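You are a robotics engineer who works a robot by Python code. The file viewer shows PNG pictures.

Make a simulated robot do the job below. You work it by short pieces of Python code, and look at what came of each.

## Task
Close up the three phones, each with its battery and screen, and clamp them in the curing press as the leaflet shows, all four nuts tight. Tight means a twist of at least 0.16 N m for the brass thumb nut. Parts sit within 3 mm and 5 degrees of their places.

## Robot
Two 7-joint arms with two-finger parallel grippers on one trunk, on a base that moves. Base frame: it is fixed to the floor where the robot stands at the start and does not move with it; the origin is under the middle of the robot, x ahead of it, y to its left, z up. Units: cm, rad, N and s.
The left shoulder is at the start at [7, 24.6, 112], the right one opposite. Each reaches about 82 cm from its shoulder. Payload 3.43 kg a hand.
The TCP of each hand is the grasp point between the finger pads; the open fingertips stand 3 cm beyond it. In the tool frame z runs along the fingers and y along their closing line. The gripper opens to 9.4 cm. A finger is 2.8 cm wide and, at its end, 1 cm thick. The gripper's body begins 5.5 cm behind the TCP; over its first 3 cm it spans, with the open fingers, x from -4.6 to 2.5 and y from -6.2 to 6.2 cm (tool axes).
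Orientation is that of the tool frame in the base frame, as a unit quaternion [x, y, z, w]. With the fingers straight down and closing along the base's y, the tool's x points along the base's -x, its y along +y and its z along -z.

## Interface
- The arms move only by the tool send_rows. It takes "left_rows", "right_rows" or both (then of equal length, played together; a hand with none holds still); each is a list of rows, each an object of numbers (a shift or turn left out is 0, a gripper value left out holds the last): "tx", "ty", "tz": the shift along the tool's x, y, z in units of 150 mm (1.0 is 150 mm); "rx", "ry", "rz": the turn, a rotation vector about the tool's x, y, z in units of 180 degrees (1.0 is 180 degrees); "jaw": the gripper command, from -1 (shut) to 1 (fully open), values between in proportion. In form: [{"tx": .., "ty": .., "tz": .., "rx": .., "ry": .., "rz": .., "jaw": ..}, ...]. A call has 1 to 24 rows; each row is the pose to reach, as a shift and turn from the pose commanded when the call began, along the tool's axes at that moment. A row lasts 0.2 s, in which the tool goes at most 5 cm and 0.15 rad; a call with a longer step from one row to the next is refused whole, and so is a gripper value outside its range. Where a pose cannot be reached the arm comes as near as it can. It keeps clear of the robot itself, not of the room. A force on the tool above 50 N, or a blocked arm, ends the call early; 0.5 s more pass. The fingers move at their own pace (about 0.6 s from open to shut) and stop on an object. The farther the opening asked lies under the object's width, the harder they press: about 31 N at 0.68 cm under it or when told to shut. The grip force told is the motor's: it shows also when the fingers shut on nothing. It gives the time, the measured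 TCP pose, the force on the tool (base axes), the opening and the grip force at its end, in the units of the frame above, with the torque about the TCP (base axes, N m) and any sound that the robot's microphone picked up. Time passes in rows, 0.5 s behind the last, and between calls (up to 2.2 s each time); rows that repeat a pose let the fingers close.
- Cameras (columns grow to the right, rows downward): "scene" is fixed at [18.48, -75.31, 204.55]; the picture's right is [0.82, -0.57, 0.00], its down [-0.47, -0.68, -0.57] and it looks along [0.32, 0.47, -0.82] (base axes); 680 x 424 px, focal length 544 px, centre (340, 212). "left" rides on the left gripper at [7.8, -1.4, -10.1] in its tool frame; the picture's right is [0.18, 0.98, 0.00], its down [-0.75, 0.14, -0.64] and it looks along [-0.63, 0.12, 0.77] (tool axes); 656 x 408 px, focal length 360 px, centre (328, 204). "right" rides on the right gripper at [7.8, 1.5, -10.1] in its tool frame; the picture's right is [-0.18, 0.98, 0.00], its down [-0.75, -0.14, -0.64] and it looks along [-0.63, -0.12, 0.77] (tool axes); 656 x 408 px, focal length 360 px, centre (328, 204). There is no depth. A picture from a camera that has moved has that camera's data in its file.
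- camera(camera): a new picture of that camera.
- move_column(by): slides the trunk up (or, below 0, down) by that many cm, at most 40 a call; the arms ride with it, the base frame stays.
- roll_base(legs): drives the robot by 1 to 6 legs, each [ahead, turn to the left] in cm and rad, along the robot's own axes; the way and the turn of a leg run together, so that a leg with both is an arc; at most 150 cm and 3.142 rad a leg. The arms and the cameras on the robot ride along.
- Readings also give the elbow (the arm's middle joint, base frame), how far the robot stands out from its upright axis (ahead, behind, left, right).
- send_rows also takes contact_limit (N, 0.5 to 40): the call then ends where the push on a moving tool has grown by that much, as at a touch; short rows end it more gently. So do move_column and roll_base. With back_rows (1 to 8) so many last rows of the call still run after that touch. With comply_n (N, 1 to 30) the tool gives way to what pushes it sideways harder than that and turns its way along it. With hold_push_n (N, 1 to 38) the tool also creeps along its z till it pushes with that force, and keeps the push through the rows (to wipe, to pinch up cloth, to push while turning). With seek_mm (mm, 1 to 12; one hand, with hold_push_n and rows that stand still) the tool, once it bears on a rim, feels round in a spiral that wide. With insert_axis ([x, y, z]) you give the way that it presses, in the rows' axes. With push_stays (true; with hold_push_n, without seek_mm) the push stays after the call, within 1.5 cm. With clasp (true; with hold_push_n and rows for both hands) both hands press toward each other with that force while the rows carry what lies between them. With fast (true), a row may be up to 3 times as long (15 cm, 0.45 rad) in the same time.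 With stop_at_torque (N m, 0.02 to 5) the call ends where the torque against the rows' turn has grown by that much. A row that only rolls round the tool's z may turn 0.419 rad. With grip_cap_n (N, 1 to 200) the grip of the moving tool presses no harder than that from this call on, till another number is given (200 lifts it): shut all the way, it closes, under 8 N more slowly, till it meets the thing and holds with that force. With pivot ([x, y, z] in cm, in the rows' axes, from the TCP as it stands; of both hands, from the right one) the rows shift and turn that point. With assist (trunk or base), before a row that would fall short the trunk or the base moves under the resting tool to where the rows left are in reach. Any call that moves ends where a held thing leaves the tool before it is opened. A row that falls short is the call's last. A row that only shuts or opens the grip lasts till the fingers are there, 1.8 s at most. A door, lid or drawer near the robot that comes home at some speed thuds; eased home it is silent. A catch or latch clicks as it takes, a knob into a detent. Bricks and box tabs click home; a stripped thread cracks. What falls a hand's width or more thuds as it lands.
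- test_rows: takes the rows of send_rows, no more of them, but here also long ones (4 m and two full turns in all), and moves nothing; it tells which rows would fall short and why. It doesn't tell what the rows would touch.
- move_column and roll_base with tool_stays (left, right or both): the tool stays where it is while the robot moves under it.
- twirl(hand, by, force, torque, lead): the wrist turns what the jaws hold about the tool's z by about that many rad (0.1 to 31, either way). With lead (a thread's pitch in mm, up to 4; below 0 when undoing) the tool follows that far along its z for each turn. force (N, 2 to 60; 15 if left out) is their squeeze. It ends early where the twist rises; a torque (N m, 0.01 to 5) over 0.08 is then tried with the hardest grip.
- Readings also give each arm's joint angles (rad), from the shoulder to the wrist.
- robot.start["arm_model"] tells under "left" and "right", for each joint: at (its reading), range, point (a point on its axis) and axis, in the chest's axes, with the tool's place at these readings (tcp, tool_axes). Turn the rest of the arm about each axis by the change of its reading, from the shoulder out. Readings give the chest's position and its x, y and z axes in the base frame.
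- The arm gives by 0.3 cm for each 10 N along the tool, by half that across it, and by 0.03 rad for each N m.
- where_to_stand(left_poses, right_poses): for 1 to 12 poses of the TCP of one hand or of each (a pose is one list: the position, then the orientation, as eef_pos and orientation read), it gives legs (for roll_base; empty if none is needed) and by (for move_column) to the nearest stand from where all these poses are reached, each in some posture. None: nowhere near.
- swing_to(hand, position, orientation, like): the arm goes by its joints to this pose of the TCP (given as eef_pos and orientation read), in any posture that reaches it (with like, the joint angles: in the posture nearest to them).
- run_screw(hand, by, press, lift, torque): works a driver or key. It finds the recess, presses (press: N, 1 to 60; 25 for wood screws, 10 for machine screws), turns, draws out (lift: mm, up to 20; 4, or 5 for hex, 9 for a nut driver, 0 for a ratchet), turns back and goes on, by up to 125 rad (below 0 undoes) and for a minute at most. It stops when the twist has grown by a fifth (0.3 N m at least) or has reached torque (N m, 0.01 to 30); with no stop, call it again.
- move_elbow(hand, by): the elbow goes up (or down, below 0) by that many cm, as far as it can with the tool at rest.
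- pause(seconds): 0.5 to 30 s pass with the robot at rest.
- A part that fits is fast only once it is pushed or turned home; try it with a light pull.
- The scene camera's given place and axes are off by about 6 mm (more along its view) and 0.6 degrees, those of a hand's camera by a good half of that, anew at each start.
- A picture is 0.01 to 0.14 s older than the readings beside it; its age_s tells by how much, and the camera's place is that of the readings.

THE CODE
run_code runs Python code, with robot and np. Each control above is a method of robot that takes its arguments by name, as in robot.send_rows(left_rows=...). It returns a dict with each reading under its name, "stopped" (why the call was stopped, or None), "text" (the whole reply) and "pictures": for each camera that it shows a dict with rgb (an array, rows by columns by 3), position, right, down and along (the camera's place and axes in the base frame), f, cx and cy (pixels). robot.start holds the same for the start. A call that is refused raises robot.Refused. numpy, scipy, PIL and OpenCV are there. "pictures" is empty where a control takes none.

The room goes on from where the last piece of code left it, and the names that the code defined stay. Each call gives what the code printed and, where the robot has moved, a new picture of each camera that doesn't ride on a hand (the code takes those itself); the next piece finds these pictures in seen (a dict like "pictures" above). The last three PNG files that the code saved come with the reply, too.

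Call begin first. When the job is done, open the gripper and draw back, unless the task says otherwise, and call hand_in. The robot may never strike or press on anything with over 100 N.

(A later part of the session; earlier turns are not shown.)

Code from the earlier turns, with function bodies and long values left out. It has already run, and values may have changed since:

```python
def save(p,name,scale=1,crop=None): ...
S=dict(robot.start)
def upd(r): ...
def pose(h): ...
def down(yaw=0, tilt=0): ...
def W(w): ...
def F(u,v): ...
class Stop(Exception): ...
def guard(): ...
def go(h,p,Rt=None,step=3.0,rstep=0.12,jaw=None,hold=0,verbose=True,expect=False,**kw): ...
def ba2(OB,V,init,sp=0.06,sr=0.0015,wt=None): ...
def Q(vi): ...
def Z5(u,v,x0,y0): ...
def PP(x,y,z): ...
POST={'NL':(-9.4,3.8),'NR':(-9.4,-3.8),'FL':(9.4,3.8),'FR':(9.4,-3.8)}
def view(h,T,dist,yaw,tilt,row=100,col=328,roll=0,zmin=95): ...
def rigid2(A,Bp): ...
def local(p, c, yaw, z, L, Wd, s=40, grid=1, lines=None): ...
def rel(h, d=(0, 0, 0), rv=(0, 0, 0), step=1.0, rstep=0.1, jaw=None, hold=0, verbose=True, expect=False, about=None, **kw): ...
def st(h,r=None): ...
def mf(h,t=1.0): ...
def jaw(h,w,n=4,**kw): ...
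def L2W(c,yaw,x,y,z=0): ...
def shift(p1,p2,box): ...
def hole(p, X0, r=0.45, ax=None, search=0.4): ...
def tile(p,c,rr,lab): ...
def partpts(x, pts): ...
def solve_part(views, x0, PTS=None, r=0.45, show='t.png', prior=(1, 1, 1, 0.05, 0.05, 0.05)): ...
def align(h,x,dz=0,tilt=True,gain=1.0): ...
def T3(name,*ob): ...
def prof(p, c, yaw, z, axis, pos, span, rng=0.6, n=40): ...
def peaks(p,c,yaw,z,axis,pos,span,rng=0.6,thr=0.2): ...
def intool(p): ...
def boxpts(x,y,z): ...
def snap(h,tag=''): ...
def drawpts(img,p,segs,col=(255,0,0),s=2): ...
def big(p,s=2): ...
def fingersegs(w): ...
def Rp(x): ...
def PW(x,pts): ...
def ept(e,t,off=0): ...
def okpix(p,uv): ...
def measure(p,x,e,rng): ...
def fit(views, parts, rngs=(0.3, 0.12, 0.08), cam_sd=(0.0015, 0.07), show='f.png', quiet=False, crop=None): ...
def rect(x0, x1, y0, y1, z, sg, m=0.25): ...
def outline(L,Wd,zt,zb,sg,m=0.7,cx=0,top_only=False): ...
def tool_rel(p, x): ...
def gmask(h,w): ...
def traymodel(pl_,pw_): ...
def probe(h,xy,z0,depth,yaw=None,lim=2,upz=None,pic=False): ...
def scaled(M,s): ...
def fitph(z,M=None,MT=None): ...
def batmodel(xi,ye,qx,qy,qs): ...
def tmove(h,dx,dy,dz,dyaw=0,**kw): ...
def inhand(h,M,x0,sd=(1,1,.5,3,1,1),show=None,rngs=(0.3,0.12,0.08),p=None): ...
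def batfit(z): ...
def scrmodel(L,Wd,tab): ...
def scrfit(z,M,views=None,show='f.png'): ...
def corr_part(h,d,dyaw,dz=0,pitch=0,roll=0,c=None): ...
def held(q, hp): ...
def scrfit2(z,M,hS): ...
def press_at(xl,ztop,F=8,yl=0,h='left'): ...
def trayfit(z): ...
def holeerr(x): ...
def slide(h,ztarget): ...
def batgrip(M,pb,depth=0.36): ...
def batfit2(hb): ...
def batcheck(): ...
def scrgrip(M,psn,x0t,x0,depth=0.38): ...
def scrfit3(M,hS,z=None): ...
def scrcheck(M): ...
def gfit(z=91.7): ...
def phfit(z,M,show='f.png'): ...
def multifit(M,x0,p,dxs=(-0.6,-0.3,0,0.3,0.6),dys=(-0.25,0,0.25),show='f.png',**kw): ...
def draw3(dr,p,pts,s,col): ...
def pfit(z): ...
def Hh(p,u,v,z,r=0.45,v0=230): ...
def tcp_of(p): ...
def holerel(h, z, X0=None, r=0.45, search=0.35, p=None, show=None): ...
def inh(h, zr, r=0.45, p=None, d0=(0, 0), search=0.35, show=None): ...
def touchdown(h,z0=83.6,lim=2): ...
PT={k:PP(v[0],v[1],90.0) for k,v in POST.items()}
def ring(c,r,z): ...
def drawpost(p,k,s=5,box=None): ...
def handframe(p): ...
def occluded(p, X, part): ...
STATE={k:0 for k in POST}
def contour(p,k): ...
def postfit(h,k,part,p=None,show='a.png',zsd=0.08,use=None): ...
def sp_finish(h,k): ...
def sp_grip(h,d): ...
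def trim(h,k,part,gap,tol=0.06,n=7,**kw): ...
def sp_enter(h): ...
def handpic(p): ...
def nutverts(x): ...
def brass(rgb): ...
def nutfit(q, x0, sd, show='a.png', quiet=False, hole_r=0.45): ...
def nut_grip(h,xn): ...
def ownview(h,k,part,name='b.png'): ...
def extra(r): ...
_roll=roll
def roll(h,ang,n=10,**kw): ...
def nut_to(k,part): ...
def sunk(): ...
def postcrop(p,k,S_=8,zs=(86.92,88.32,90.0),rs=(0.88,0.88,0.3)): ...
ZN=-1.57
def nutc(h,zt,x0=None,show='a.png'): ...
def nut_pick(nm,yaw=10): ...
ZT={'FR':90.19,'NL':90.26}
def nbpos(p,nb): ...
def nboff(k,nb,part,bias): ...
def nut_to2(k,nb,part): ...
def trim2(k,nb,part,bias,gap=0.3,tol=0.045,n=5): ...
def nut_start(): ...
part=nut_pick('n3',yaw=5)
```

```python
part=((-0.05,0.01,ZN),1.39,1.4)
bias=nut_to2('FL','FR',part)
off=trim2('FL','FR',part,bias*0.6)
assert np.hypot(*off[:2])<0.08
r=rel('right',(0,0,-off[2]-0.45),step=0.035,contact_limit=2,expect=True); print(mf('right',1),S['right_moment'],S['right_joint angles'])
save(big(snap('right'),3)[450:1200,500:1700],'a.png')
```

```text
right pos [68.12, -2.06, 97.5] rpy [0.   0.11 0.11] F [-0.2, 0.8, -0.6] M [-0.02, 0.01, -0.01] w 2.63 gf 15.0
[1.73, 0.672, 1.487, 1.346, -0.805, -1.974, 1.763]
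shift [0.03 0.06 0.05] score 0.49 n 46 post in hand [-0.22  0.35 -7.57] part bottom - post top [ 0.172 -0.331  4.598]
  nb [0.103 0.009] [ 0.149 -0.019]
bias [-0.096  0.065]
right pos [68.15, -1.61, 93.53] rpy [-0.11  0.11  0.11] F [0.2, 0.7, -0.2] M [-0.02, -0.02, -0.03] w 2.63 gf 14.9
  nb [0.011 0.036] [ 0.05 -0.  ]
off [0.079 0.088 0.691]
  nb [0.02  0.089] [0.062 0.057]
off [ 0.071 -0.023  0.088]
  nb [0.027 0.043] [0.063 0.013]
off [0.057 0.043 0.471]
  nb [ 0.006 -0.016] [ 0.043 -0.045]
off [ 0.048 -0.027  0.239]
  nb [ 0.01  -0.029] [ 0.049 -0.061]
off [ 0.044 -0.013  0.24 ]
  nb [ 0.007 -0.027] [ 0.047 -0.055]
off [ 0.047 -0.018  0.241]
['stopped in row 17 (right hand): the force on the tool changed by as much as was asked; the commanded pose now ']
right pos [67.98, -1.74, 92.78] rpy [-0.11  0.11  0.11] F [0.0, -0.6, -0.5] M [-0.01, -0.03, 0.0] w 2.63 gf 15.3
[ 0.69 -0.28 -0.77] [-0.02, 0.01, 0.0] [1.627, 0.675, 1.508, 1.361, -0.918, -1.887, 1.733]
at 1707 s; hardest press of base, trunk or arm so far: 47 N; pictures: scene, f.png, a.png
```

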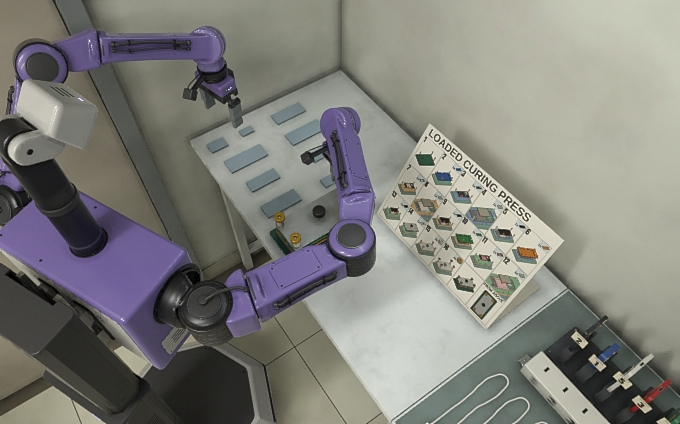

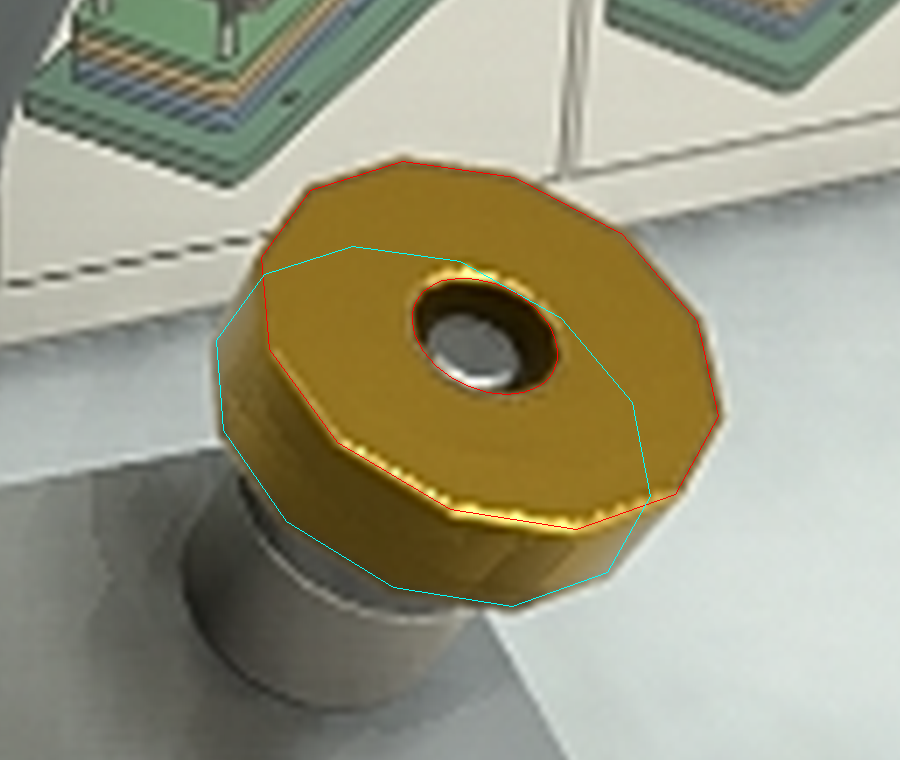

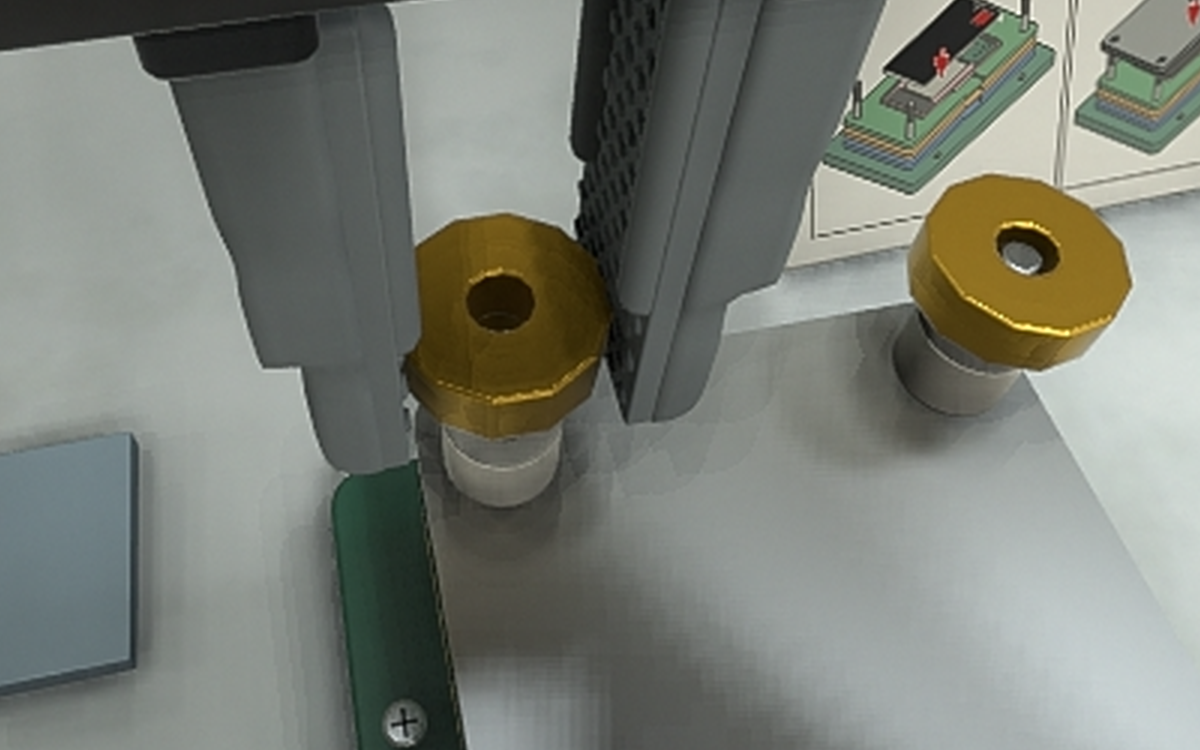

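```python
print(S['right_elbow'])
rel('right',(0.04,-0.02,0),hold=2,verbose=False)
r=rel('right',(0,0,-0.3),step=0.03,contact_limit=3.5,expect=True); print(mf('right',0.7),S['right_moment'])
assert pose('right')[0][2]<92.68
nut_start()
```

```text
[50.87, -30.54, 112.21]
right pos [68.04, -1.76, 92.46] rpy [-0.11  0.11  0.11] F [0.1, -0.5, 0.5] M [0.03, 0.0, -0.03] w 2.63 gf 15.0
[ 0.08  0.13 -0.49] [-0.02, 0.0, 0.01]
roll -2.6 pos [67.92 -1.72 92.22] rpy [  0.1   0.  148.7] F [-0.95, 0.07, -0.2] M [0.0, 0.01, 0.02] w 2.53 j7 -0.744 []
   j2 0.656 elbow [50.91, -30.33, 106.98]
['stopped in row 11 (right hand): the force on the tool changed by as much as was asked; the commanded pose now ']
right pos [67.87, -1.87, 91.76] rpy [  0.11   0.03 148.68] F [0.1, -0.1, 0.4] M [0.0, 0.02, 0.02] w 2.53 gf 14.9
[-1.59 -1.32  0.37] [-0.03, 0.1, -0.02]
roll 0 pos [67.87 -1.86 91.76] rpy [  0.1   0.  148.7] F [-1.89, -2.37, 2.25] M [-0.06, 0.07, 0.0] w 2.53 j7 -0.752 []
   j2 0.653 elbow [50.82, -30.32, 106.85]
roll 1.0 pos [67.86 -1.87 91.74] rpy [ 0.1  0.1 91.6] F [-1.7, -2.29, 2.7] M [0.0, -0.02, 0.04] w 2.53 j7 0.162 []
   j2 0.675 elbow [51.0, -30.49, 110.11]
roll 1.0 pos [67.84 -1.87 91.72] rpy [ 0.   0.1 34.3] F [-2.31, -2.4, 2.72] M [-0.08, 0.09, 0.04] w 2.53 j7 1.079 []
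   j2 0.663 elbow [51.02, -30.22, 113.44]
at 1723 s; hardest press of base, trunk or arm so far: 47 N; pictures: scene, a.png
```

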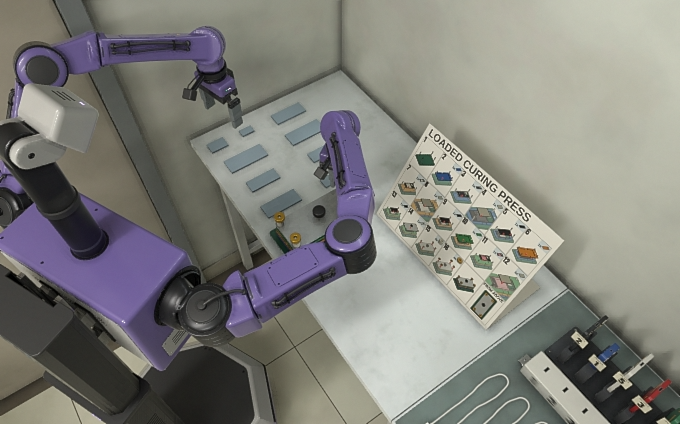

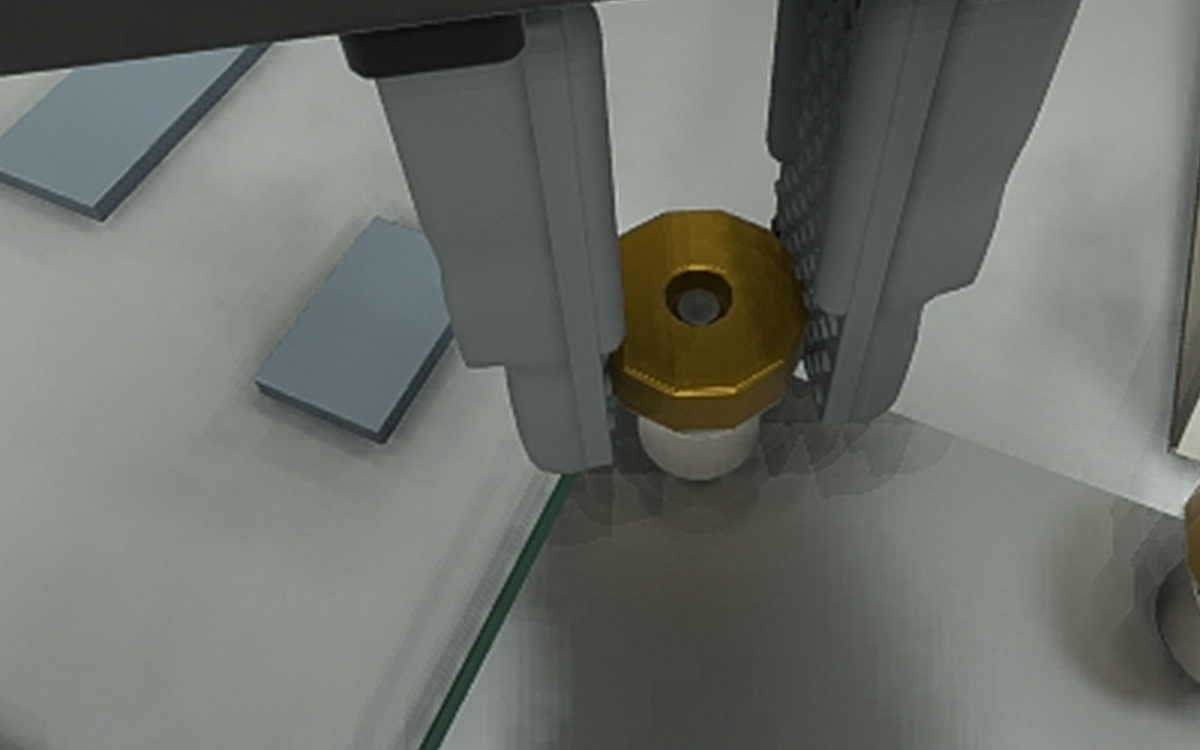

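```python
STATE['FL']=2
rel('right',(-0.03,-0.03,0),hold=2,verbose=False); print(mf('right',0.7))
jaw('right',3.6,n=4,grip_cap_n=200)
roll('right',-1.05,n=5,pre=0)
x0_=nutc('right',90.22-pose('right')[0][2],show='b.png')
r=upd(robot.twirl(hand='right',by=6.3,force=15,lead=1.25)); print(r['text'])
x1_=nutc('right',90.1-pose('right')[0][2])
```

```text
[-1.64 -2.54  4.27]
right pos [67.94, -1.68, 91.81] rpy [ 0.03  0.11 34.19] F [-0.7, -0.4, 0.0] M [-0.01, 0.01, 0.02] w 3.63 gf 0.1
roll -1.05 pos [67.87 -1.71 91.61] rpy [ 0.1  0.1 94.3] F [-0.41, -0.3, 0.34] M [-0.02, 0.03, 0.03] w 3.63 j7 0.08 []
   j2 0.675 elbow [50.91, -30.8, 111.34]
nut [ 0.018  0.094 -1.39  -8.267  1.36   0.939] inl 0.76 | hole [0.021 0.093] 0.426 0.022
time_s: 1745.9
left_eef_pos: [49.99, 25.04, 105.88]
left_orientation: [-0.13, 0.991, 0.002, 0.002]
left_wrist_force: [-0.3, -0.1, -0.2]
left_mean force: [-0.05, 0.11, -0.21]
left_moment: [-0.01, -0.01, 0.01]
left_gripper_width: 9.38
left_gripper_force: 0.0
left_joint angles: [2.494, 0.148, 0.607, 1.405, -0.044, -1.511, 0.848]
left_elbow: [17.47, 28.06, 132.22]
right_eef_pos: [67.86, -1.7, 91.47]
right_orientation: [0.688, 0.726, 0.0, -0.001]
right_wrist_force: [0.8, -0.9, -0.4]
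right_mean force: [-0.19, 0.02, -0.05]
right_moment: [-0.01, 0.03, -0.03]
right_gripper_width: 4.25
right_gripper_force: 0.1
right_joint angles: [2.307, -0.058, 0.019, 1.367, 0.332, -1.101, 2.297]
right_elbow: [42.73, -15.51, 127.92]
trunk travel left (down, up): [-68.6, 15.4]
robot x, y, heading: [5.5, -7.69, 0.443]
stands out: [65.8, 27.2, 34.6, 30.9]
chest position: [5.16, -7.85, 110.56]
chest axes: [[0.9025, 0.4306, -0.0002], [-0.4306, 0.9025, -0.0004], [0.0, 0.0004, 1.0]]
hardest press of base, trunk or arm so far: 47 N
stops so far: 4, the hardest at 57 N
fingers rolled: 6.301
strokes: 3
nut [ 0.044  0.023 -1.37   5.077  1.368  0.967] inl 0.79 | hole [0.005 0.014] 0.47 0.036
at 1746 s; hardest press of base, trunk or arm so far: 47 N; pictures: scene, b.png, a.png
```

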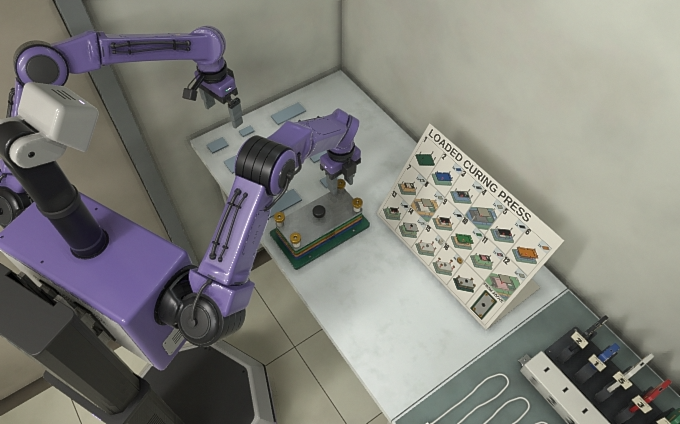

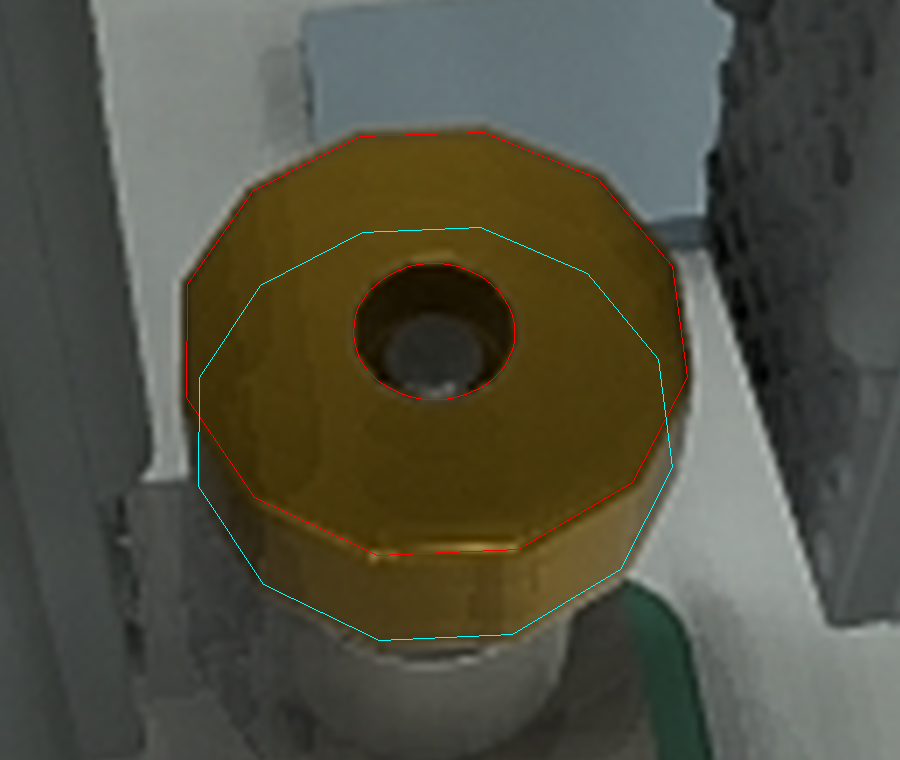

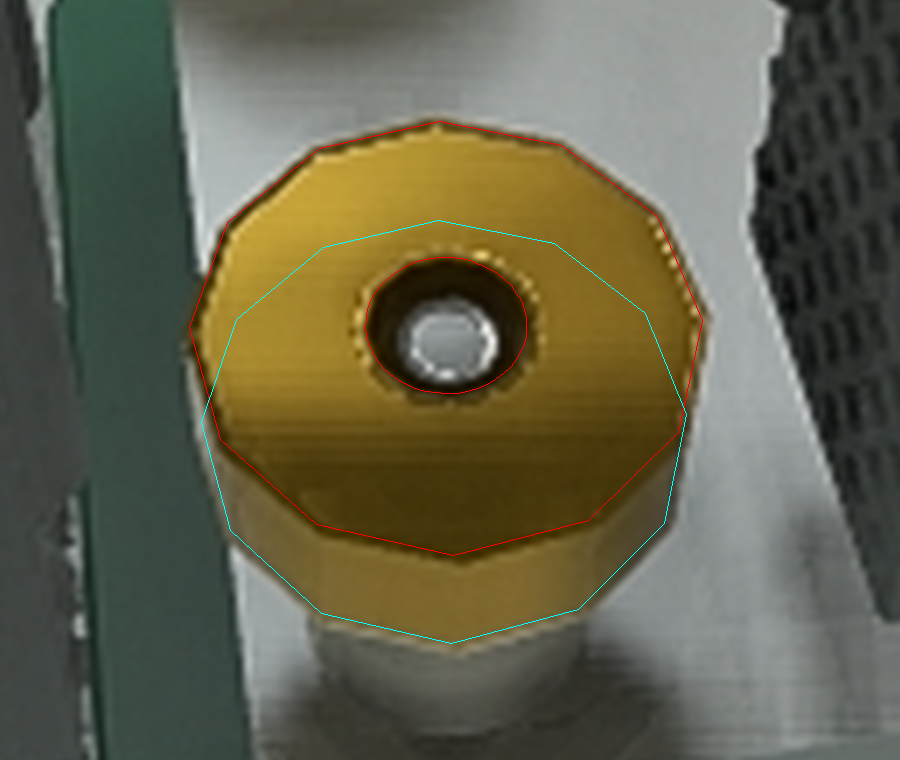

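```python
def windback(j7=-1.6):
    for i in range(4):
        a=j7-S['right_joint angles'][6]
        if a>-0.15: break
        a=max(a*1.08,-2.4); _roll('right',a,n=int(abs(a)/0.22)+1,pre=0)
    print('   joints',S['right_joint angles'],'elbow',S['right_elbow'])
def twirl(by,**kw):
    r=upd(robot.twirl(hand='right',by=by,**kw)); print([l for l in extra(r) if not l.startswith('stops so far: 4')]); st('right'); print('   joints',S['right_joint angles'],'elbow',S['right_elbow'])
    if 'leant' in r['text']: raise Stop('leant')
    return r
windback()
x0_=nutc('right',90.1-pose('right')[0][2],show='b.png')
r=twirl(6.3,force=15,lead=1.25)
x1_=nutc('right',89.98-pose('right')[0][2])
```

```text
roll -2.4 pos [67.89 -1.67 91.46] rpy [ 0.   0.1 51.1] F [-0.19, -0.1, 0.18] M [0.02, -0.01, 0.01] w 4.25 j7 0.333 []
roll -2.0876400000000004 pos [68.03 -1.72 91.55] rpy [  0.4  -0.1 170.4] F [0.07, 0.21, -0.09] M [0.01, -0.01, -0.03] w 4.25 j7 -1.47 []
   joints [1.976, 0.562, 0.935, 1.358, -0.691, -1.513, -1.47] elbow [49.89, -28.5, 119.07]
nut [  0.164   0.019  -1.45  -10.836   1.379   0.982] inl 0.7 | hole [ 0.163 -0.006] 0.475 0.041
['fingers rolled: 6.301', 'strokes: 3']
right pos [67.91, -1.74, 91.41] rpy [ -0.22  -0.13 -10.44] F [-0.3, -0.2, -0.2] M [-0.01, 0.02, 0.0] w 4.19 gf 0.1
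   joints [2.299, 0.005, 0.096, 1.368, 0.197, -1.096, 1.042] elbow [43.32, -16.2, 127.9]
nut [  0.143  -0.002  -1.43  -12.931   1.384   0.929] inl 0.75 | hole [ 0.168 -0.001] 0.43 0.033
at 1769 s; hardest press of base, trunk or arm so far: 47 N; pictures: scene, b.png, a.png
```

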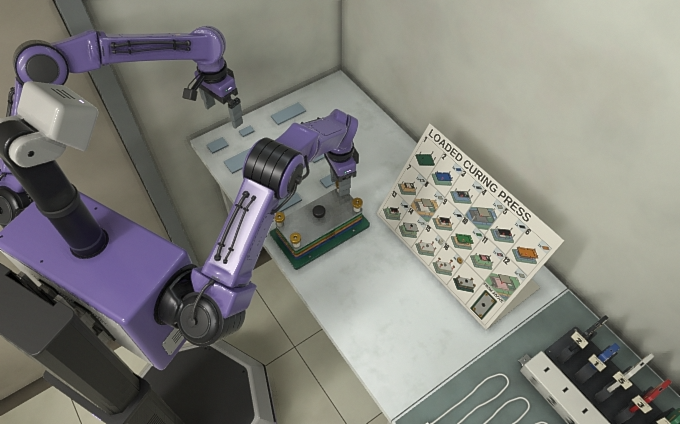

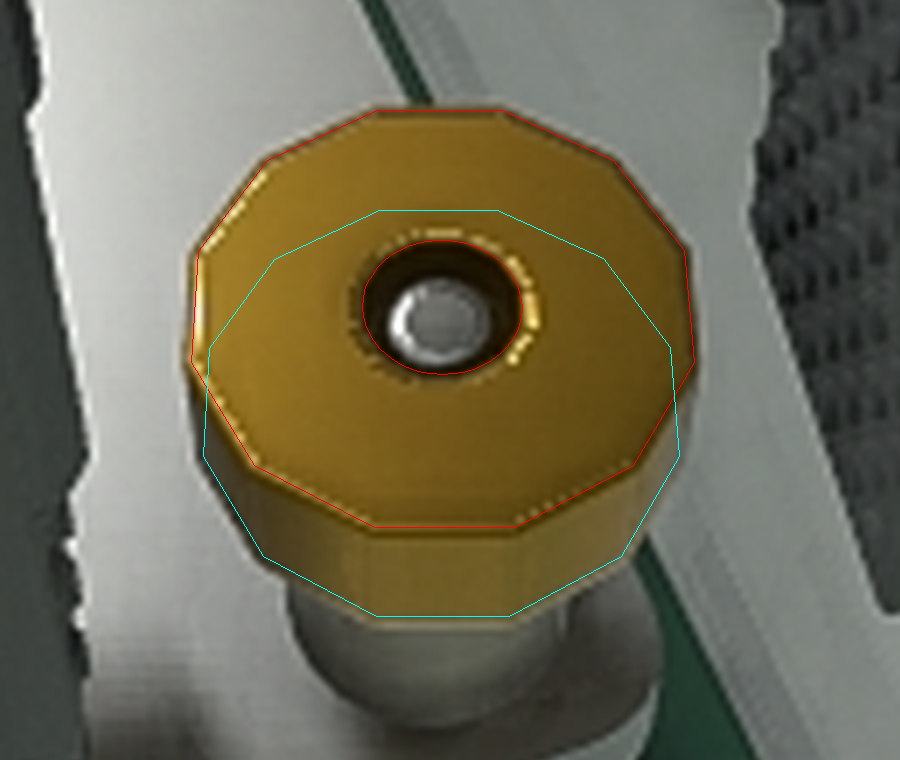

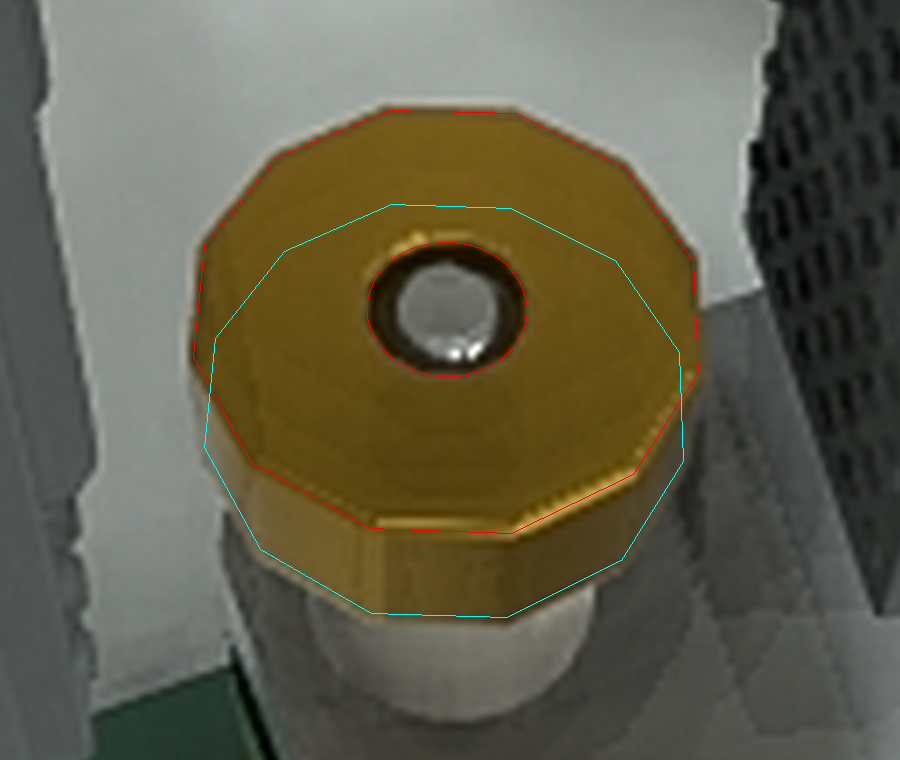

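```python
def yawof(): return (pose('right')[1]*down(0).inv()).as_euler('xyz')[2]
def send(rows,**kw):
    r=upd(robot.send_rows(right_rows=rows,**kw))
    if 'leant' in r['text'] or S['right_joint angles'][1]<-0.1: print(r['text']); raise Stop('margin')
    ex=[l[:120] for l in extra(r) if not l.startswith(('stops so far: 4','stopped in row'))]
    if ex: print(ex)
    return r
def back(j7=-1.5):
    for i in range(4):
        a=j7-S['right_joint angles'][6]
        if a>-0.2: break
        a=max(a*1.08,-2.9); n=int(abs(a)/0.25)+1
        send([dict(rz=a*(i+1)/n/np.pi) for i in range(n)])
def Mz(n=5): return float(np.mean([upd(robot.pause(seconds=0.5))['right_moment'][2] for i in range(n)]))
TURN={k:0.0 for k in POST}
def stroke(k,ang=2.7,tq=0.08,cap=15,rate=0.16):
    send([dict(jaw=-1)]*6,grip_cap_n=cap); f0=np.array(S['right_mean force']); w=S['right_gripper_width']; assert 2.3<w<2.95,w
    y0=yawof(); n=int(np.ceil(ang/rate))
    r=send([dict(rz=ang*(i+1)/n/np.pi,tz=0.125*ang*(i+1)/n/(2*np.pi)/15) for i in range(n)],stop_at_torque=tq)
    a=(y0-yawof()+0.3)%(2*np.pi)-0.3; TURN[k]+=a; F=S['right_wrist_force']
    print(k,'turned %.2f total %.1f'%(a,TURN[k]),'STOP' if r['stopped'] else '','Mz',S['right_moment'][2],'F0',f0,'F',F,'w',w,'z',pose('right')[0][2],'j2',S['right_joint angles'][1])
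    return bool(r['stopped']),a,f0
def release(): send([dict(jaw=W(3.7))]*3)
def rundown(k,nmax=12):
    for i in range(nmax):
        back(); s,a,f0=stroke(k)
        if s: print('  Mz held',Mz(3))
        release()
        if s: return True
        if np.hypot(*f0[:2])>2.5: rel('right',(*np.clip(f0[:2]*0.012,-0.06,0.06),0),verbose=False)
    return False
rundown('FL',7)
nutc('right',89.75-pose('right')[0][2])
```

```text
FL turned 2.71 total 2.7  Mz 0.01 F0 [-0.61 -0.66  0.24] F [4.1, 0.1, -0.3] w 2.69 z 91.21 j2 0.051
FL turned 2.70 total 5.4  Mz 0.03 F0 [-0.11 -0.28  0.39] F [3.2, 0.0, 3.3] w 2.55 z 91.04 j2 0.056
FL turned 2.70 total 8.1  Mz 0.05 F0 [1.77 1.1  0.51] F [4.2, 3.5, -0.3] w 2.72 z 91.12 j2 0.042
FL turned 2.35 total 10.5 STOP Mz -0.18 F0 [-0.58 -0.26  0.28] F [1.2, 1.4, -0.6] w 2.59 z 90.99 j2 0.087
  Mz held -0.18000000000000002
nut [-0.025  0.025 -1.32   5.103  1.363  0.97 ] inl 0.8 | hole [-0.021  0.026] 0.434 0.025
at 1814 s; hardest press of base, trunk or arm so far: 47 N; pictures: scene, a.png
```

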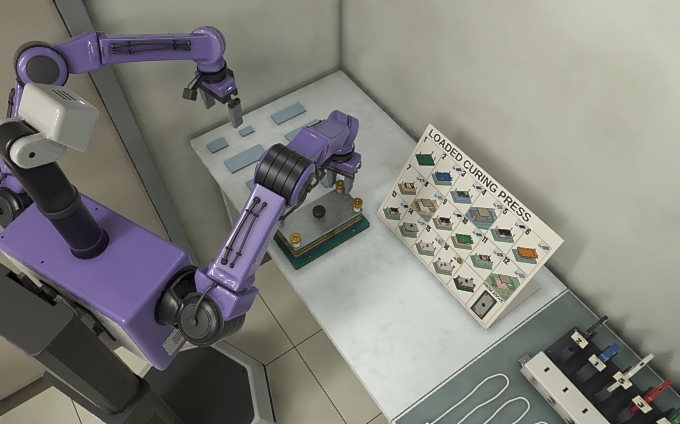

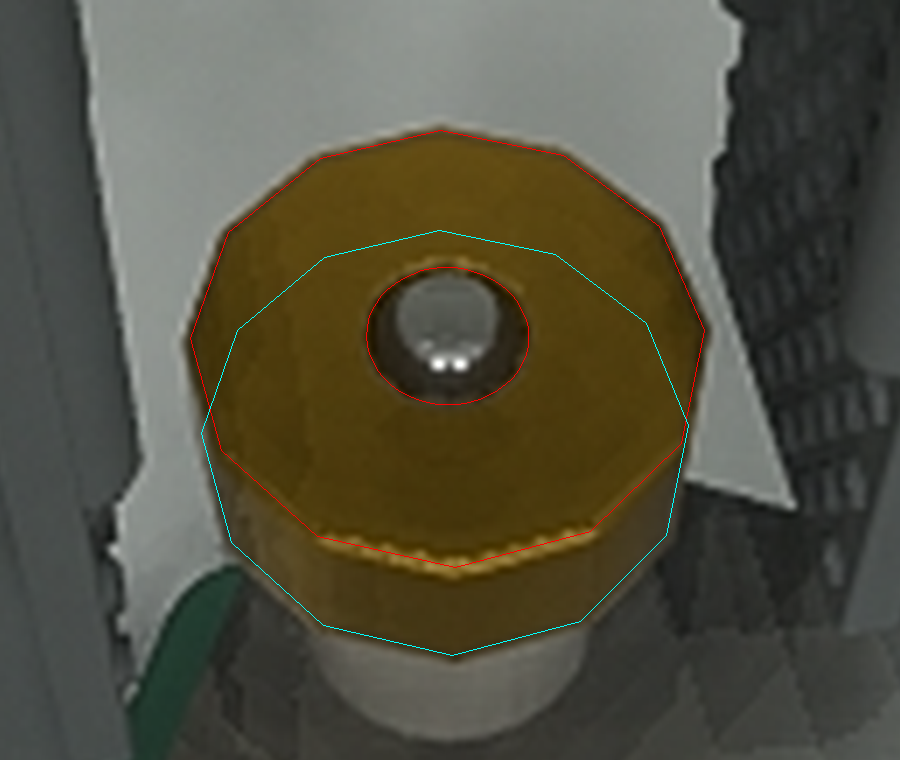

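```python
def leave():
    rel('right',(0,0,1.5),step=0.3,contact_limit=3,verbose=False); rel('right',(0,0,3.5),step=1.2,verbose=False)
def astride(k,ztop,yaw=100,elbow=116):
    go('right',[PT[k][0],PT[k][1],96],down(yaw),step=2,jaw=W(4.2),verbose=False)
    if S['right_elbow'][2]>elbow+3:
        r=upd(robot.move_elbow(hand='right',by=float(elbow-S['right_elbow'][2]))); print([l for l in extra(r) if not l.startswith('stops so far: 4')])
    go('right',[PT[k][0],PT[k][1],ztop+3.6],down(yaw),step=1,hold=2,verbose=False)
    x=nutc('right',ztop-pose('right')[0][2],show=None); assert np.hypot(*x[:2])<0.45
    tmove('right',x[0]*0.7,x[1]*0.8,-2.25,step=0.25,contact_limit=3,hold=2,verbose=False)
    for i in range(3):
        x=nutc('right',ztop-pose('right')[0][2])
        if abs(x[0])<0.1 and abs(x[1])<0.07: break
        tmove('right',x[0]*0.5*(abs(x[0])>0.07),x[1]*0.5*(abs(x[1])>0.05),0,hold=2,verbose=False)
    st('right'); print('   joints',S['right_joint angles'],'elbow',S['right_elbow'])
def rundown(k,nmax=14,cap=8):
    for i in range(nmax):
        back(); s,a,f0=stroke(k,cap=cap,tq=0.07)
        if s: print('  Mz held',Mz(2))
        release()
        if s: return True
        if np.hypot(*f0[:2])>2.5: rel('right',(*np.clip(f0[:2]*0.012,-0.06,0.06),0),verbose=False)
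    return False
leave(); astride('NR',90.24)
rundown('NR',11)
nutc('right',89.75-pose('right')[0][2])
```

```text
[]
nut [-0.007  0.026 -3.61  -4.059  1.374  0.85 ] inl 0.75 | hole [ 0.043 -0.001] 0.446 0.023
nut [-0.104 -0.112 -1.33  -3.803  1.368  0.882] inl 0.77 | hole [-0.068 -0.135] 0.441 0.019
nut [ 0.044 -0.05  -1.43  -4.368  1.386  0.882] inl 0.76 | hole [ 0.085 -0.065] 0.447 0.02
right pos [49.07, -9.61, 91.67] rpy [-0.09 -0.07 99.98] F [-0.3, 0.3, 0.2] M [0.03, -0.02, -0.01] w 4.23 gf 0.0
   joints [1.946, 1.103, 1.182, 2.269, -0.955, -1.709, 0.351] elbow [46.06, -42.57, 115.11]
NR turned 2.70 total 2.7  Mz 0.02 F0 [0.34 0.35 1.32] F [1.0, 0.4, 2.8] w 2.74 z 91.71 j2 1.086
NR turned 2.71 total 5.4  Mz 0.01 F0 [-0.4   0.09 -0.05] F [1.0, 3.4, -0.1] w 2.59 z 91.66 j2 1.089
NR turned 2.70 total 8.1  Mz 0.01 F0 [-0.19  0.34  0.11] F [3.5, 0.3, 1.2] w 2.75 z 91.4 j2 1.082
NR turned 2.71 total 10.8  Mz 0.0 F0 [ 1.18 -0.89  0.44] F [1.9, 1.4, -0.1] w 2.65 z 91.43 j2 1.065
NR turned 2.71 total 13.5  Mz 0.01 F0 [ 0.68 -0.86  0.25] F [4.1, 2.9, -0.2] w 2.7 z 91.45 j2 1.066
NR turned 2.70 total 16.2  Mz 0.03 F0 [ 0.34 -0.44  0.16] F [3.1, 0.6, -0.8] w 2.74 z 91.32 j2 1.065
NR turned 2.70 total 18.9  Mz 0.07 F0 [ 0.11 -0.41  0.24] F [2.8, 0.8, 1.0] w 2.66 z 91.21 j2 1.065
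NR turned 2.71 total 21.6  Mz -0.02 F0 [ 0.66 -1.48  0.27] F [-0.1, 1.5, 0.3] w 2.71 z 91.22 j2 1.061
NR turned 1.96 total 23.6 STOP Mz -0.04 F0 [ 0.23 -0.56  0.21] F [1.7, -0.1, 0.6] w 2.78 z 91.29 j2 1.08
  Mz held -0.11499999999999999
nut [-0.075 -0.038 -1.47   6.73   1.385  0.887] inl 0.72 | hole [-0.054 -0.051] 0.454 0.023
at 1916 s; hardest press of base, trunk or arm so far: 47 N; pictures: scene, a.png
```

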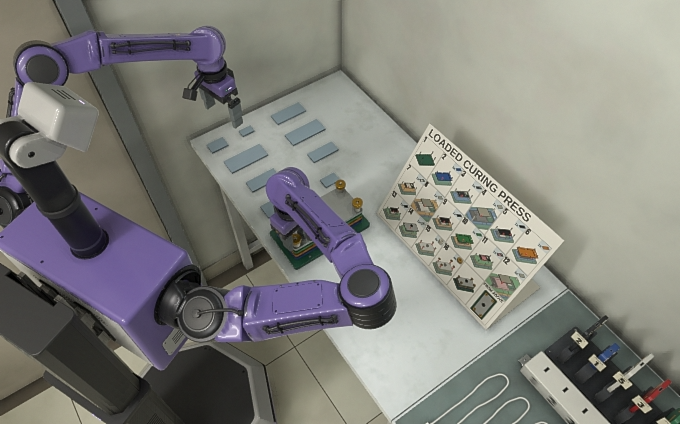

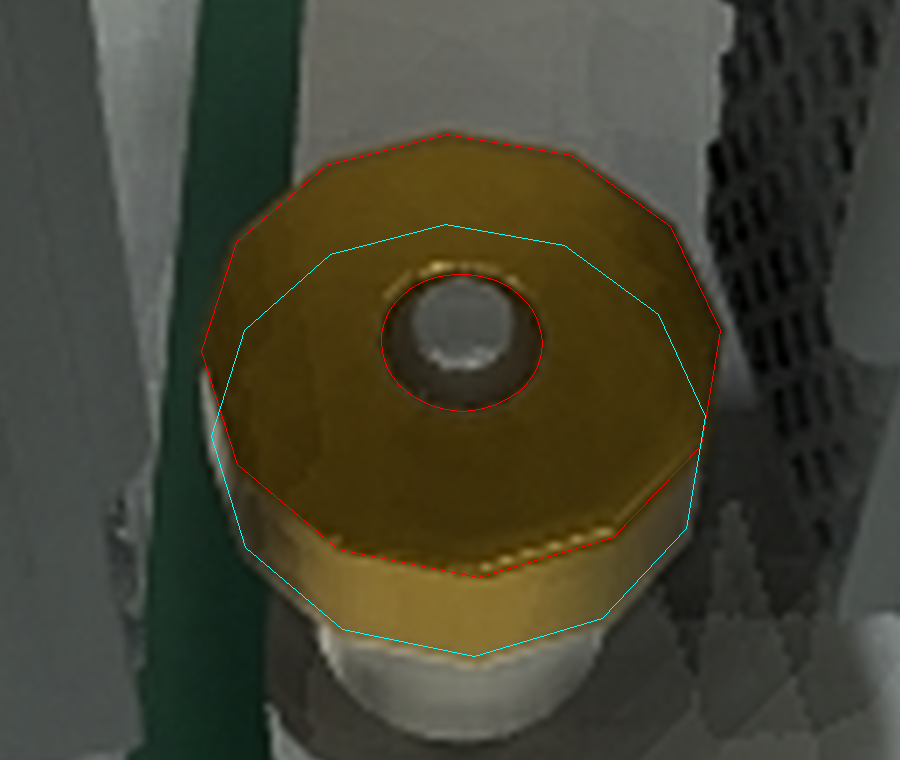

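```python
leave(); astride('FR',90.19)
rundown('FR',11)
nutc('right',89.75-pose('right')[0][2])
```

```text
nut [ 0.059  0.046 -3.8   -0.601  1.373  0.889] inl 0.71 | hole [0.06  0.054] 0.427 0.017
nut [ 0.015 -0.017 -1.49  -0.757  1.369  0.94 ] inl 0.77 | hole [ 0.011 -0.015] 0.428 0.014
right pos [67.92, -9.47, 91.68] rpy [-0.01 -0.16 99.82] F [-1.1, 0.5, -0.3] M [-0.01, 0.0, 0.01] w 4.13 gf 0.1
   joints [1.89, 0.869, 1.141, 1.541, -0.85, -1.676, -0.182] elbow [48.8, -36.83, 115.72]
FR turned 2.70 total 2.7  Mz 0.02 F0 [ 0.72 -1.16  0.01] F [1.0, -1.0, -0.1] w 2.75 z 91.59 j2 0.815
FR turned 2.70 total 5.4  Mz 0.02 F0 [ 0.68 -1.14  0.44] F [-2.4, -1.9, -0.7] w 2.72 z 91.49 j2 0.813
FR turned 2.71 total 8.1  Mz 0.05 F0 [-0.2   0.02  0.37] F [-2.0, -2.0, -0.1] w 2.62 z 91.59 j2 0.817
FR turned 2.70 total 10.8  Mz 0.03 F0 [-0.75 -0.31 -0.04] F [-0.7, -0.1, 0.7] w 2.76 z 91.38 j2 0.817
FR turned 2.70 total 13.5  Mz -0.03 F0 [ 1.12 -1.42  0.18] F [-1.0, 1.0, -0.1] w 2.64 z 91.36 j2 0.815
FR turned 2.70 total 16.2  Mz 0.06 F0 [-0.02 -0.17  0.19] F [-2.9, -3.4, 0.0] w 2.73 z 91.2 j2 0.82
FR turned 2.70 total 18.9  Mz 0.03 F0 [-0.23  0.03  0.2 ] F [-3.0, -1.6, 1.5] w 2.75 z 91.3 j2 0.819
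FR turned 1.24 total 20.2 STOP Mz -0.08 F0 [-0.11 -0.41  0.28] F [0.4, 0.5, 0.4] w 2.63 z 91.32 j2 0.876
  Mz held -0.065
nut [ 0.035  0.029 -1.55  -7.044  1.377  0.917] inl 0.73 | hole [0.034 0.03 ] 0.438 0.028
at 2005 s; hardest press of base, trunk or arm so far: 47 N; pictures: scene, a.png
```

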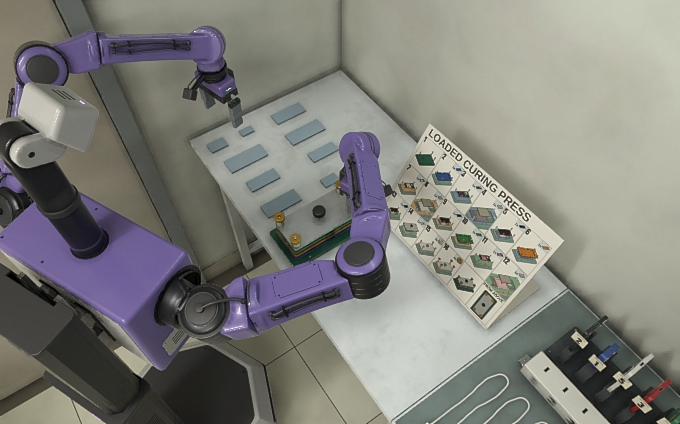

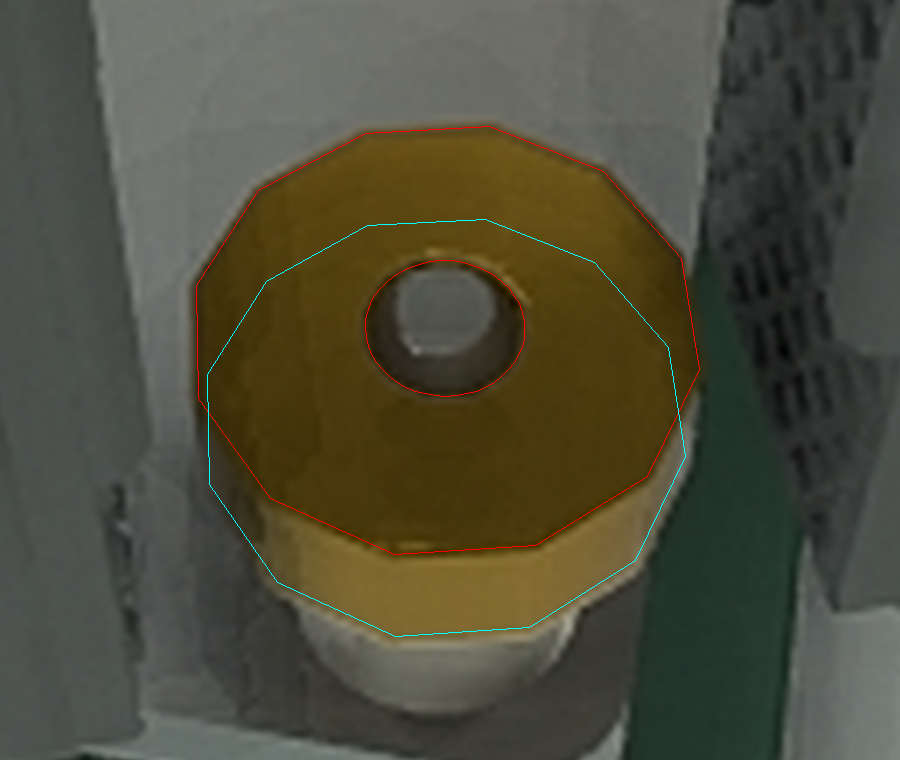

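```python
leave(); astride('NL',90.26,elbow=113)
rundown('NL',11)
nutc('right',89.75-pose('right')[0][2])
```

```text
[]
nut [-0.163  0.041 -3.54  10.465  1.356  0.922] inl 0.75 | hole [-0.138  0.036] 0.438 0.019
nut [ 0.034 -0.056 -1.24  10.394  1.357  0.925] inl 0.77 | hole [ 0.044 -0.059] 0.422 0.018
right pos [48.97, -2.02, 91.5] rpy [-0.16  0.01 99.82] F [0.2, -0.3, -0.9] M [0.0, -0.01, 0.0] w 4.18 gf 0.0
   joints [1.607, 0.85, 1.548, 2.091, -0.939, -1.899, 0.557] elbow [49.93, -35.72, 110.87]
NL turned 2.71 total 2.7  Mz 0.03 F0 [-0.01  0.    0.3 ] F [2.9, 1.7, 0.5] w 2.66 z 91.46 j2 0.846
NL turned 2.71 total 5.4  Mz -0.01 F0 [ 0.11 -0.21  0.16] F [1.6, 1.4, 3.1] w 2.75 z 91.39 j2 0.845
NL turned 2.71 total 8.1  Mz 0.02 F0 [ 0.52 -0.47  0.32] F [1.2, 2.1, 0.6] w 2.71 z 91.42 j2 0.846
NL turned 2.70 total 10.8  Mz 0.03 F0 [-0.11 -0.79  0.31] F [1.5, 3.3, -0.4] w 2.69 z 91.37 j2 0.843
NL turned 2.71 total 13.5  Mz 0.02 F0 [ 1.1  -0.89 -0.25] F [2.1, 3.2, -1.2] w 2.73 z 91.23 j2 0.845
NL turned 2.70 total 16.2  Mz 0.04 F0 [-0.04 -0.26  0.23] F [4.4, 0.9, 1.1] w 2.63 z 91.16 j2 0.845
NL turned 2.70 total 18.9  Mz 0.01 F0 [ 1.24 -0.95  0.57] F [1.3, 3.1, -0.1] w 2.74 z 91.22 j2 0.846
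NL turned 2.24 total 21.2 STOP Mz 0.0 F0 [-0.73  0.07  0.12] F [-0.6, -0.2, 0.2] w 2.68 z 91.22 j2 0.846
  Mz held 0.015
nut [ 0.064  0.033 -1.45  -4.758  1.374  0.95 ] inl 0.79 | hole [0.058 0.034] 0.441 0.014
at 2096 s; hardest press of base, trunk or arm so far: 47 N; pictures: scene, a.png
```

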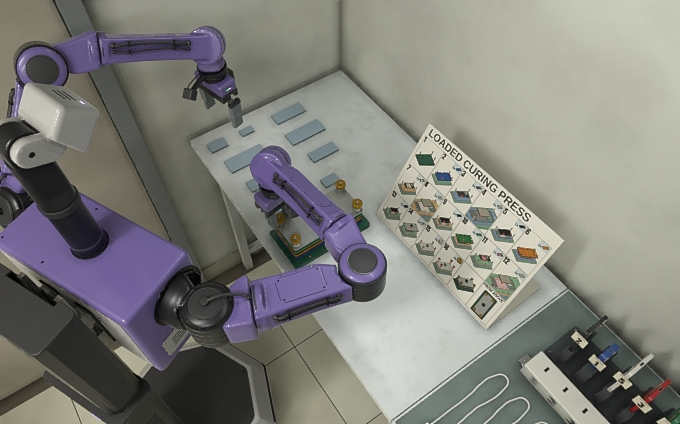

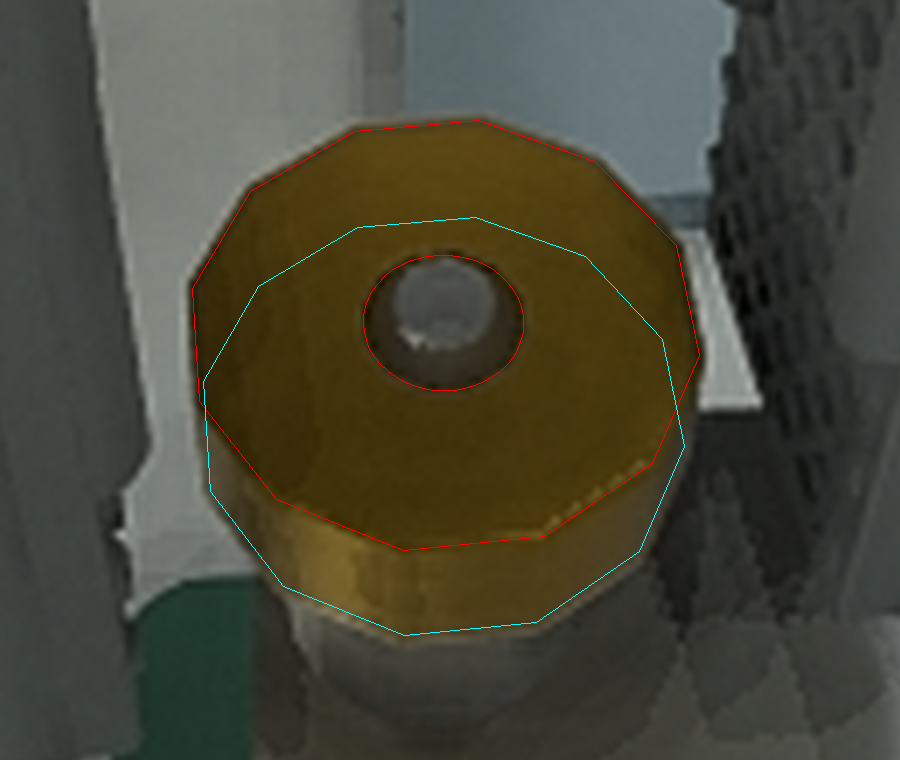

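```python
def tighten(k,target=0.24,step=0.03,nmax=30):
    b=Mz(6); send([dict(jaw=-1)]*6,grip_cap_n=200); m=Mz(3)-b; y0=yawof()
    print(k,'bias %.3f after grip %.3f'%(b,m),'F',S['right_mean force'],'w',S['right_gripper_width'],'gf',S['right_gripper_force'])
    log=[]
    for i in range(nmax):
        s=step if m<target-0.09 else step/2
        send([dict(rz=s/2/np.pi),dict(rz=s/np.pi)]); m=Mz(3)-b; log.append((round(float(y0-yawof()),3),round(m,3)))
        if m>=target:
            m=Mz(6)-b
            if m>=target-0.02: break
    print(log); print('  held twist %.3f'%m,'F',S['right_mean force']); return m
m=tighten('NL',nmax=14)
```

```text
NL bias -0.005 after grip 0.082 F [1.6, -2.1, 1.28] w 2.5 gf 31.0
[(0.023, 0.188), (0.041, 0.182), (0.053, 0.218), (0.069, 0.202), (0.088, 0.252)]
  held twist 0.237 F [2.25, -2.03, 2.94]
at 2116 s; hardest press of base, trunk or arm so far: 47 N; pictures: scene
```

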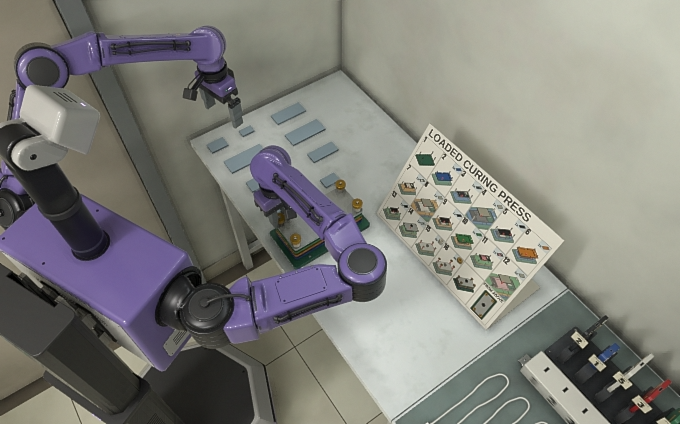

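```python
send([dict(rz=0.012/np.pi)]*2); print('NL',Mz(8)+0.005)
release(); RES={'NL':m}
for k in('FR','FL','NR'):
    leave(); astride(k,89.77,yaw=90,elbow=114)
    RES[k]=tighten(k,target=0.25,nmax=24); release()
print(RES)
```

```text
NL 0.235
nut [-0.07   0.186 -3.68  13.987  1.363  0.901] inl 0.73 | hole [-0.079  0.187] 0.434 0.019
nut [ 0.067  0.037 -1.43  14.076  1.364  0.917] inl 0.75 | hole [0.056 0.035] 0.438 0.016
right pos [67.94, -9.37, 91.2] rpy [-0.16 -0.32 90.  ] F [0.7, 0.8, 0.0] M [0.01, -0.01, 0.02] w 4.22 gf 0.0
   joints [1.532, 0.916, 1.625, 1.543, -0.965, -1.939, 0.131] elbow [49.51, -37.49, 109.49]
FR bias 0.012 after grip -0.038 F [-1.62, 0.1, 0.1] w 2.7 gf 31.1
[(0.023, 0.205), (0.04, 0.205), (0.052, 0.208), (0.069, 0.192), (0.083, 0.178), (0.102, 0.175), (0.11, 0.205), (0.134, 0.168), (0.144, 0.155), (0.176, 0.138), (0.205, 0.115), (0.235, 0.115), (0.268, 0.075), (0.301, 0.052), (0.333, 0.008), (0.355, -0.022), (0.396, -0.075), (0.42, 0.062), (0.446, 0.175), (0.458, 0.192), (0.477, 0.228), (0.489, 0.218), (0.505, 0.228), (0.522, 0.248)]
  held twist 0.248 F [-2.59, 1.43, 1.59]
nut [ 0.403  0.245 -3.73   5.039  1.365  0.97 ] inl 0.8 | hole [0.388 0.239] 0.438 0.015
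Traceback (most recent call last):
  File "code212", line 4, in <module>
    leave(); astride(k,89.77,yaw=90,elbow=114)
             ~~~~~~~^^^^^^^^^^^^^^^^^^^^^^^^^^
  File "code208", line 8, in astride
    x=nutc('right',ztop-pose('right')[0][2],show=None); assert np.hypot(*x[:2])<0.45
                                                               ^^^^^^^^^^^^^^^^^^^^^
AssertionError
at 2197 s; hardest press of base, trunk or arm so far: 47 N; pictures: scene, a.png
```

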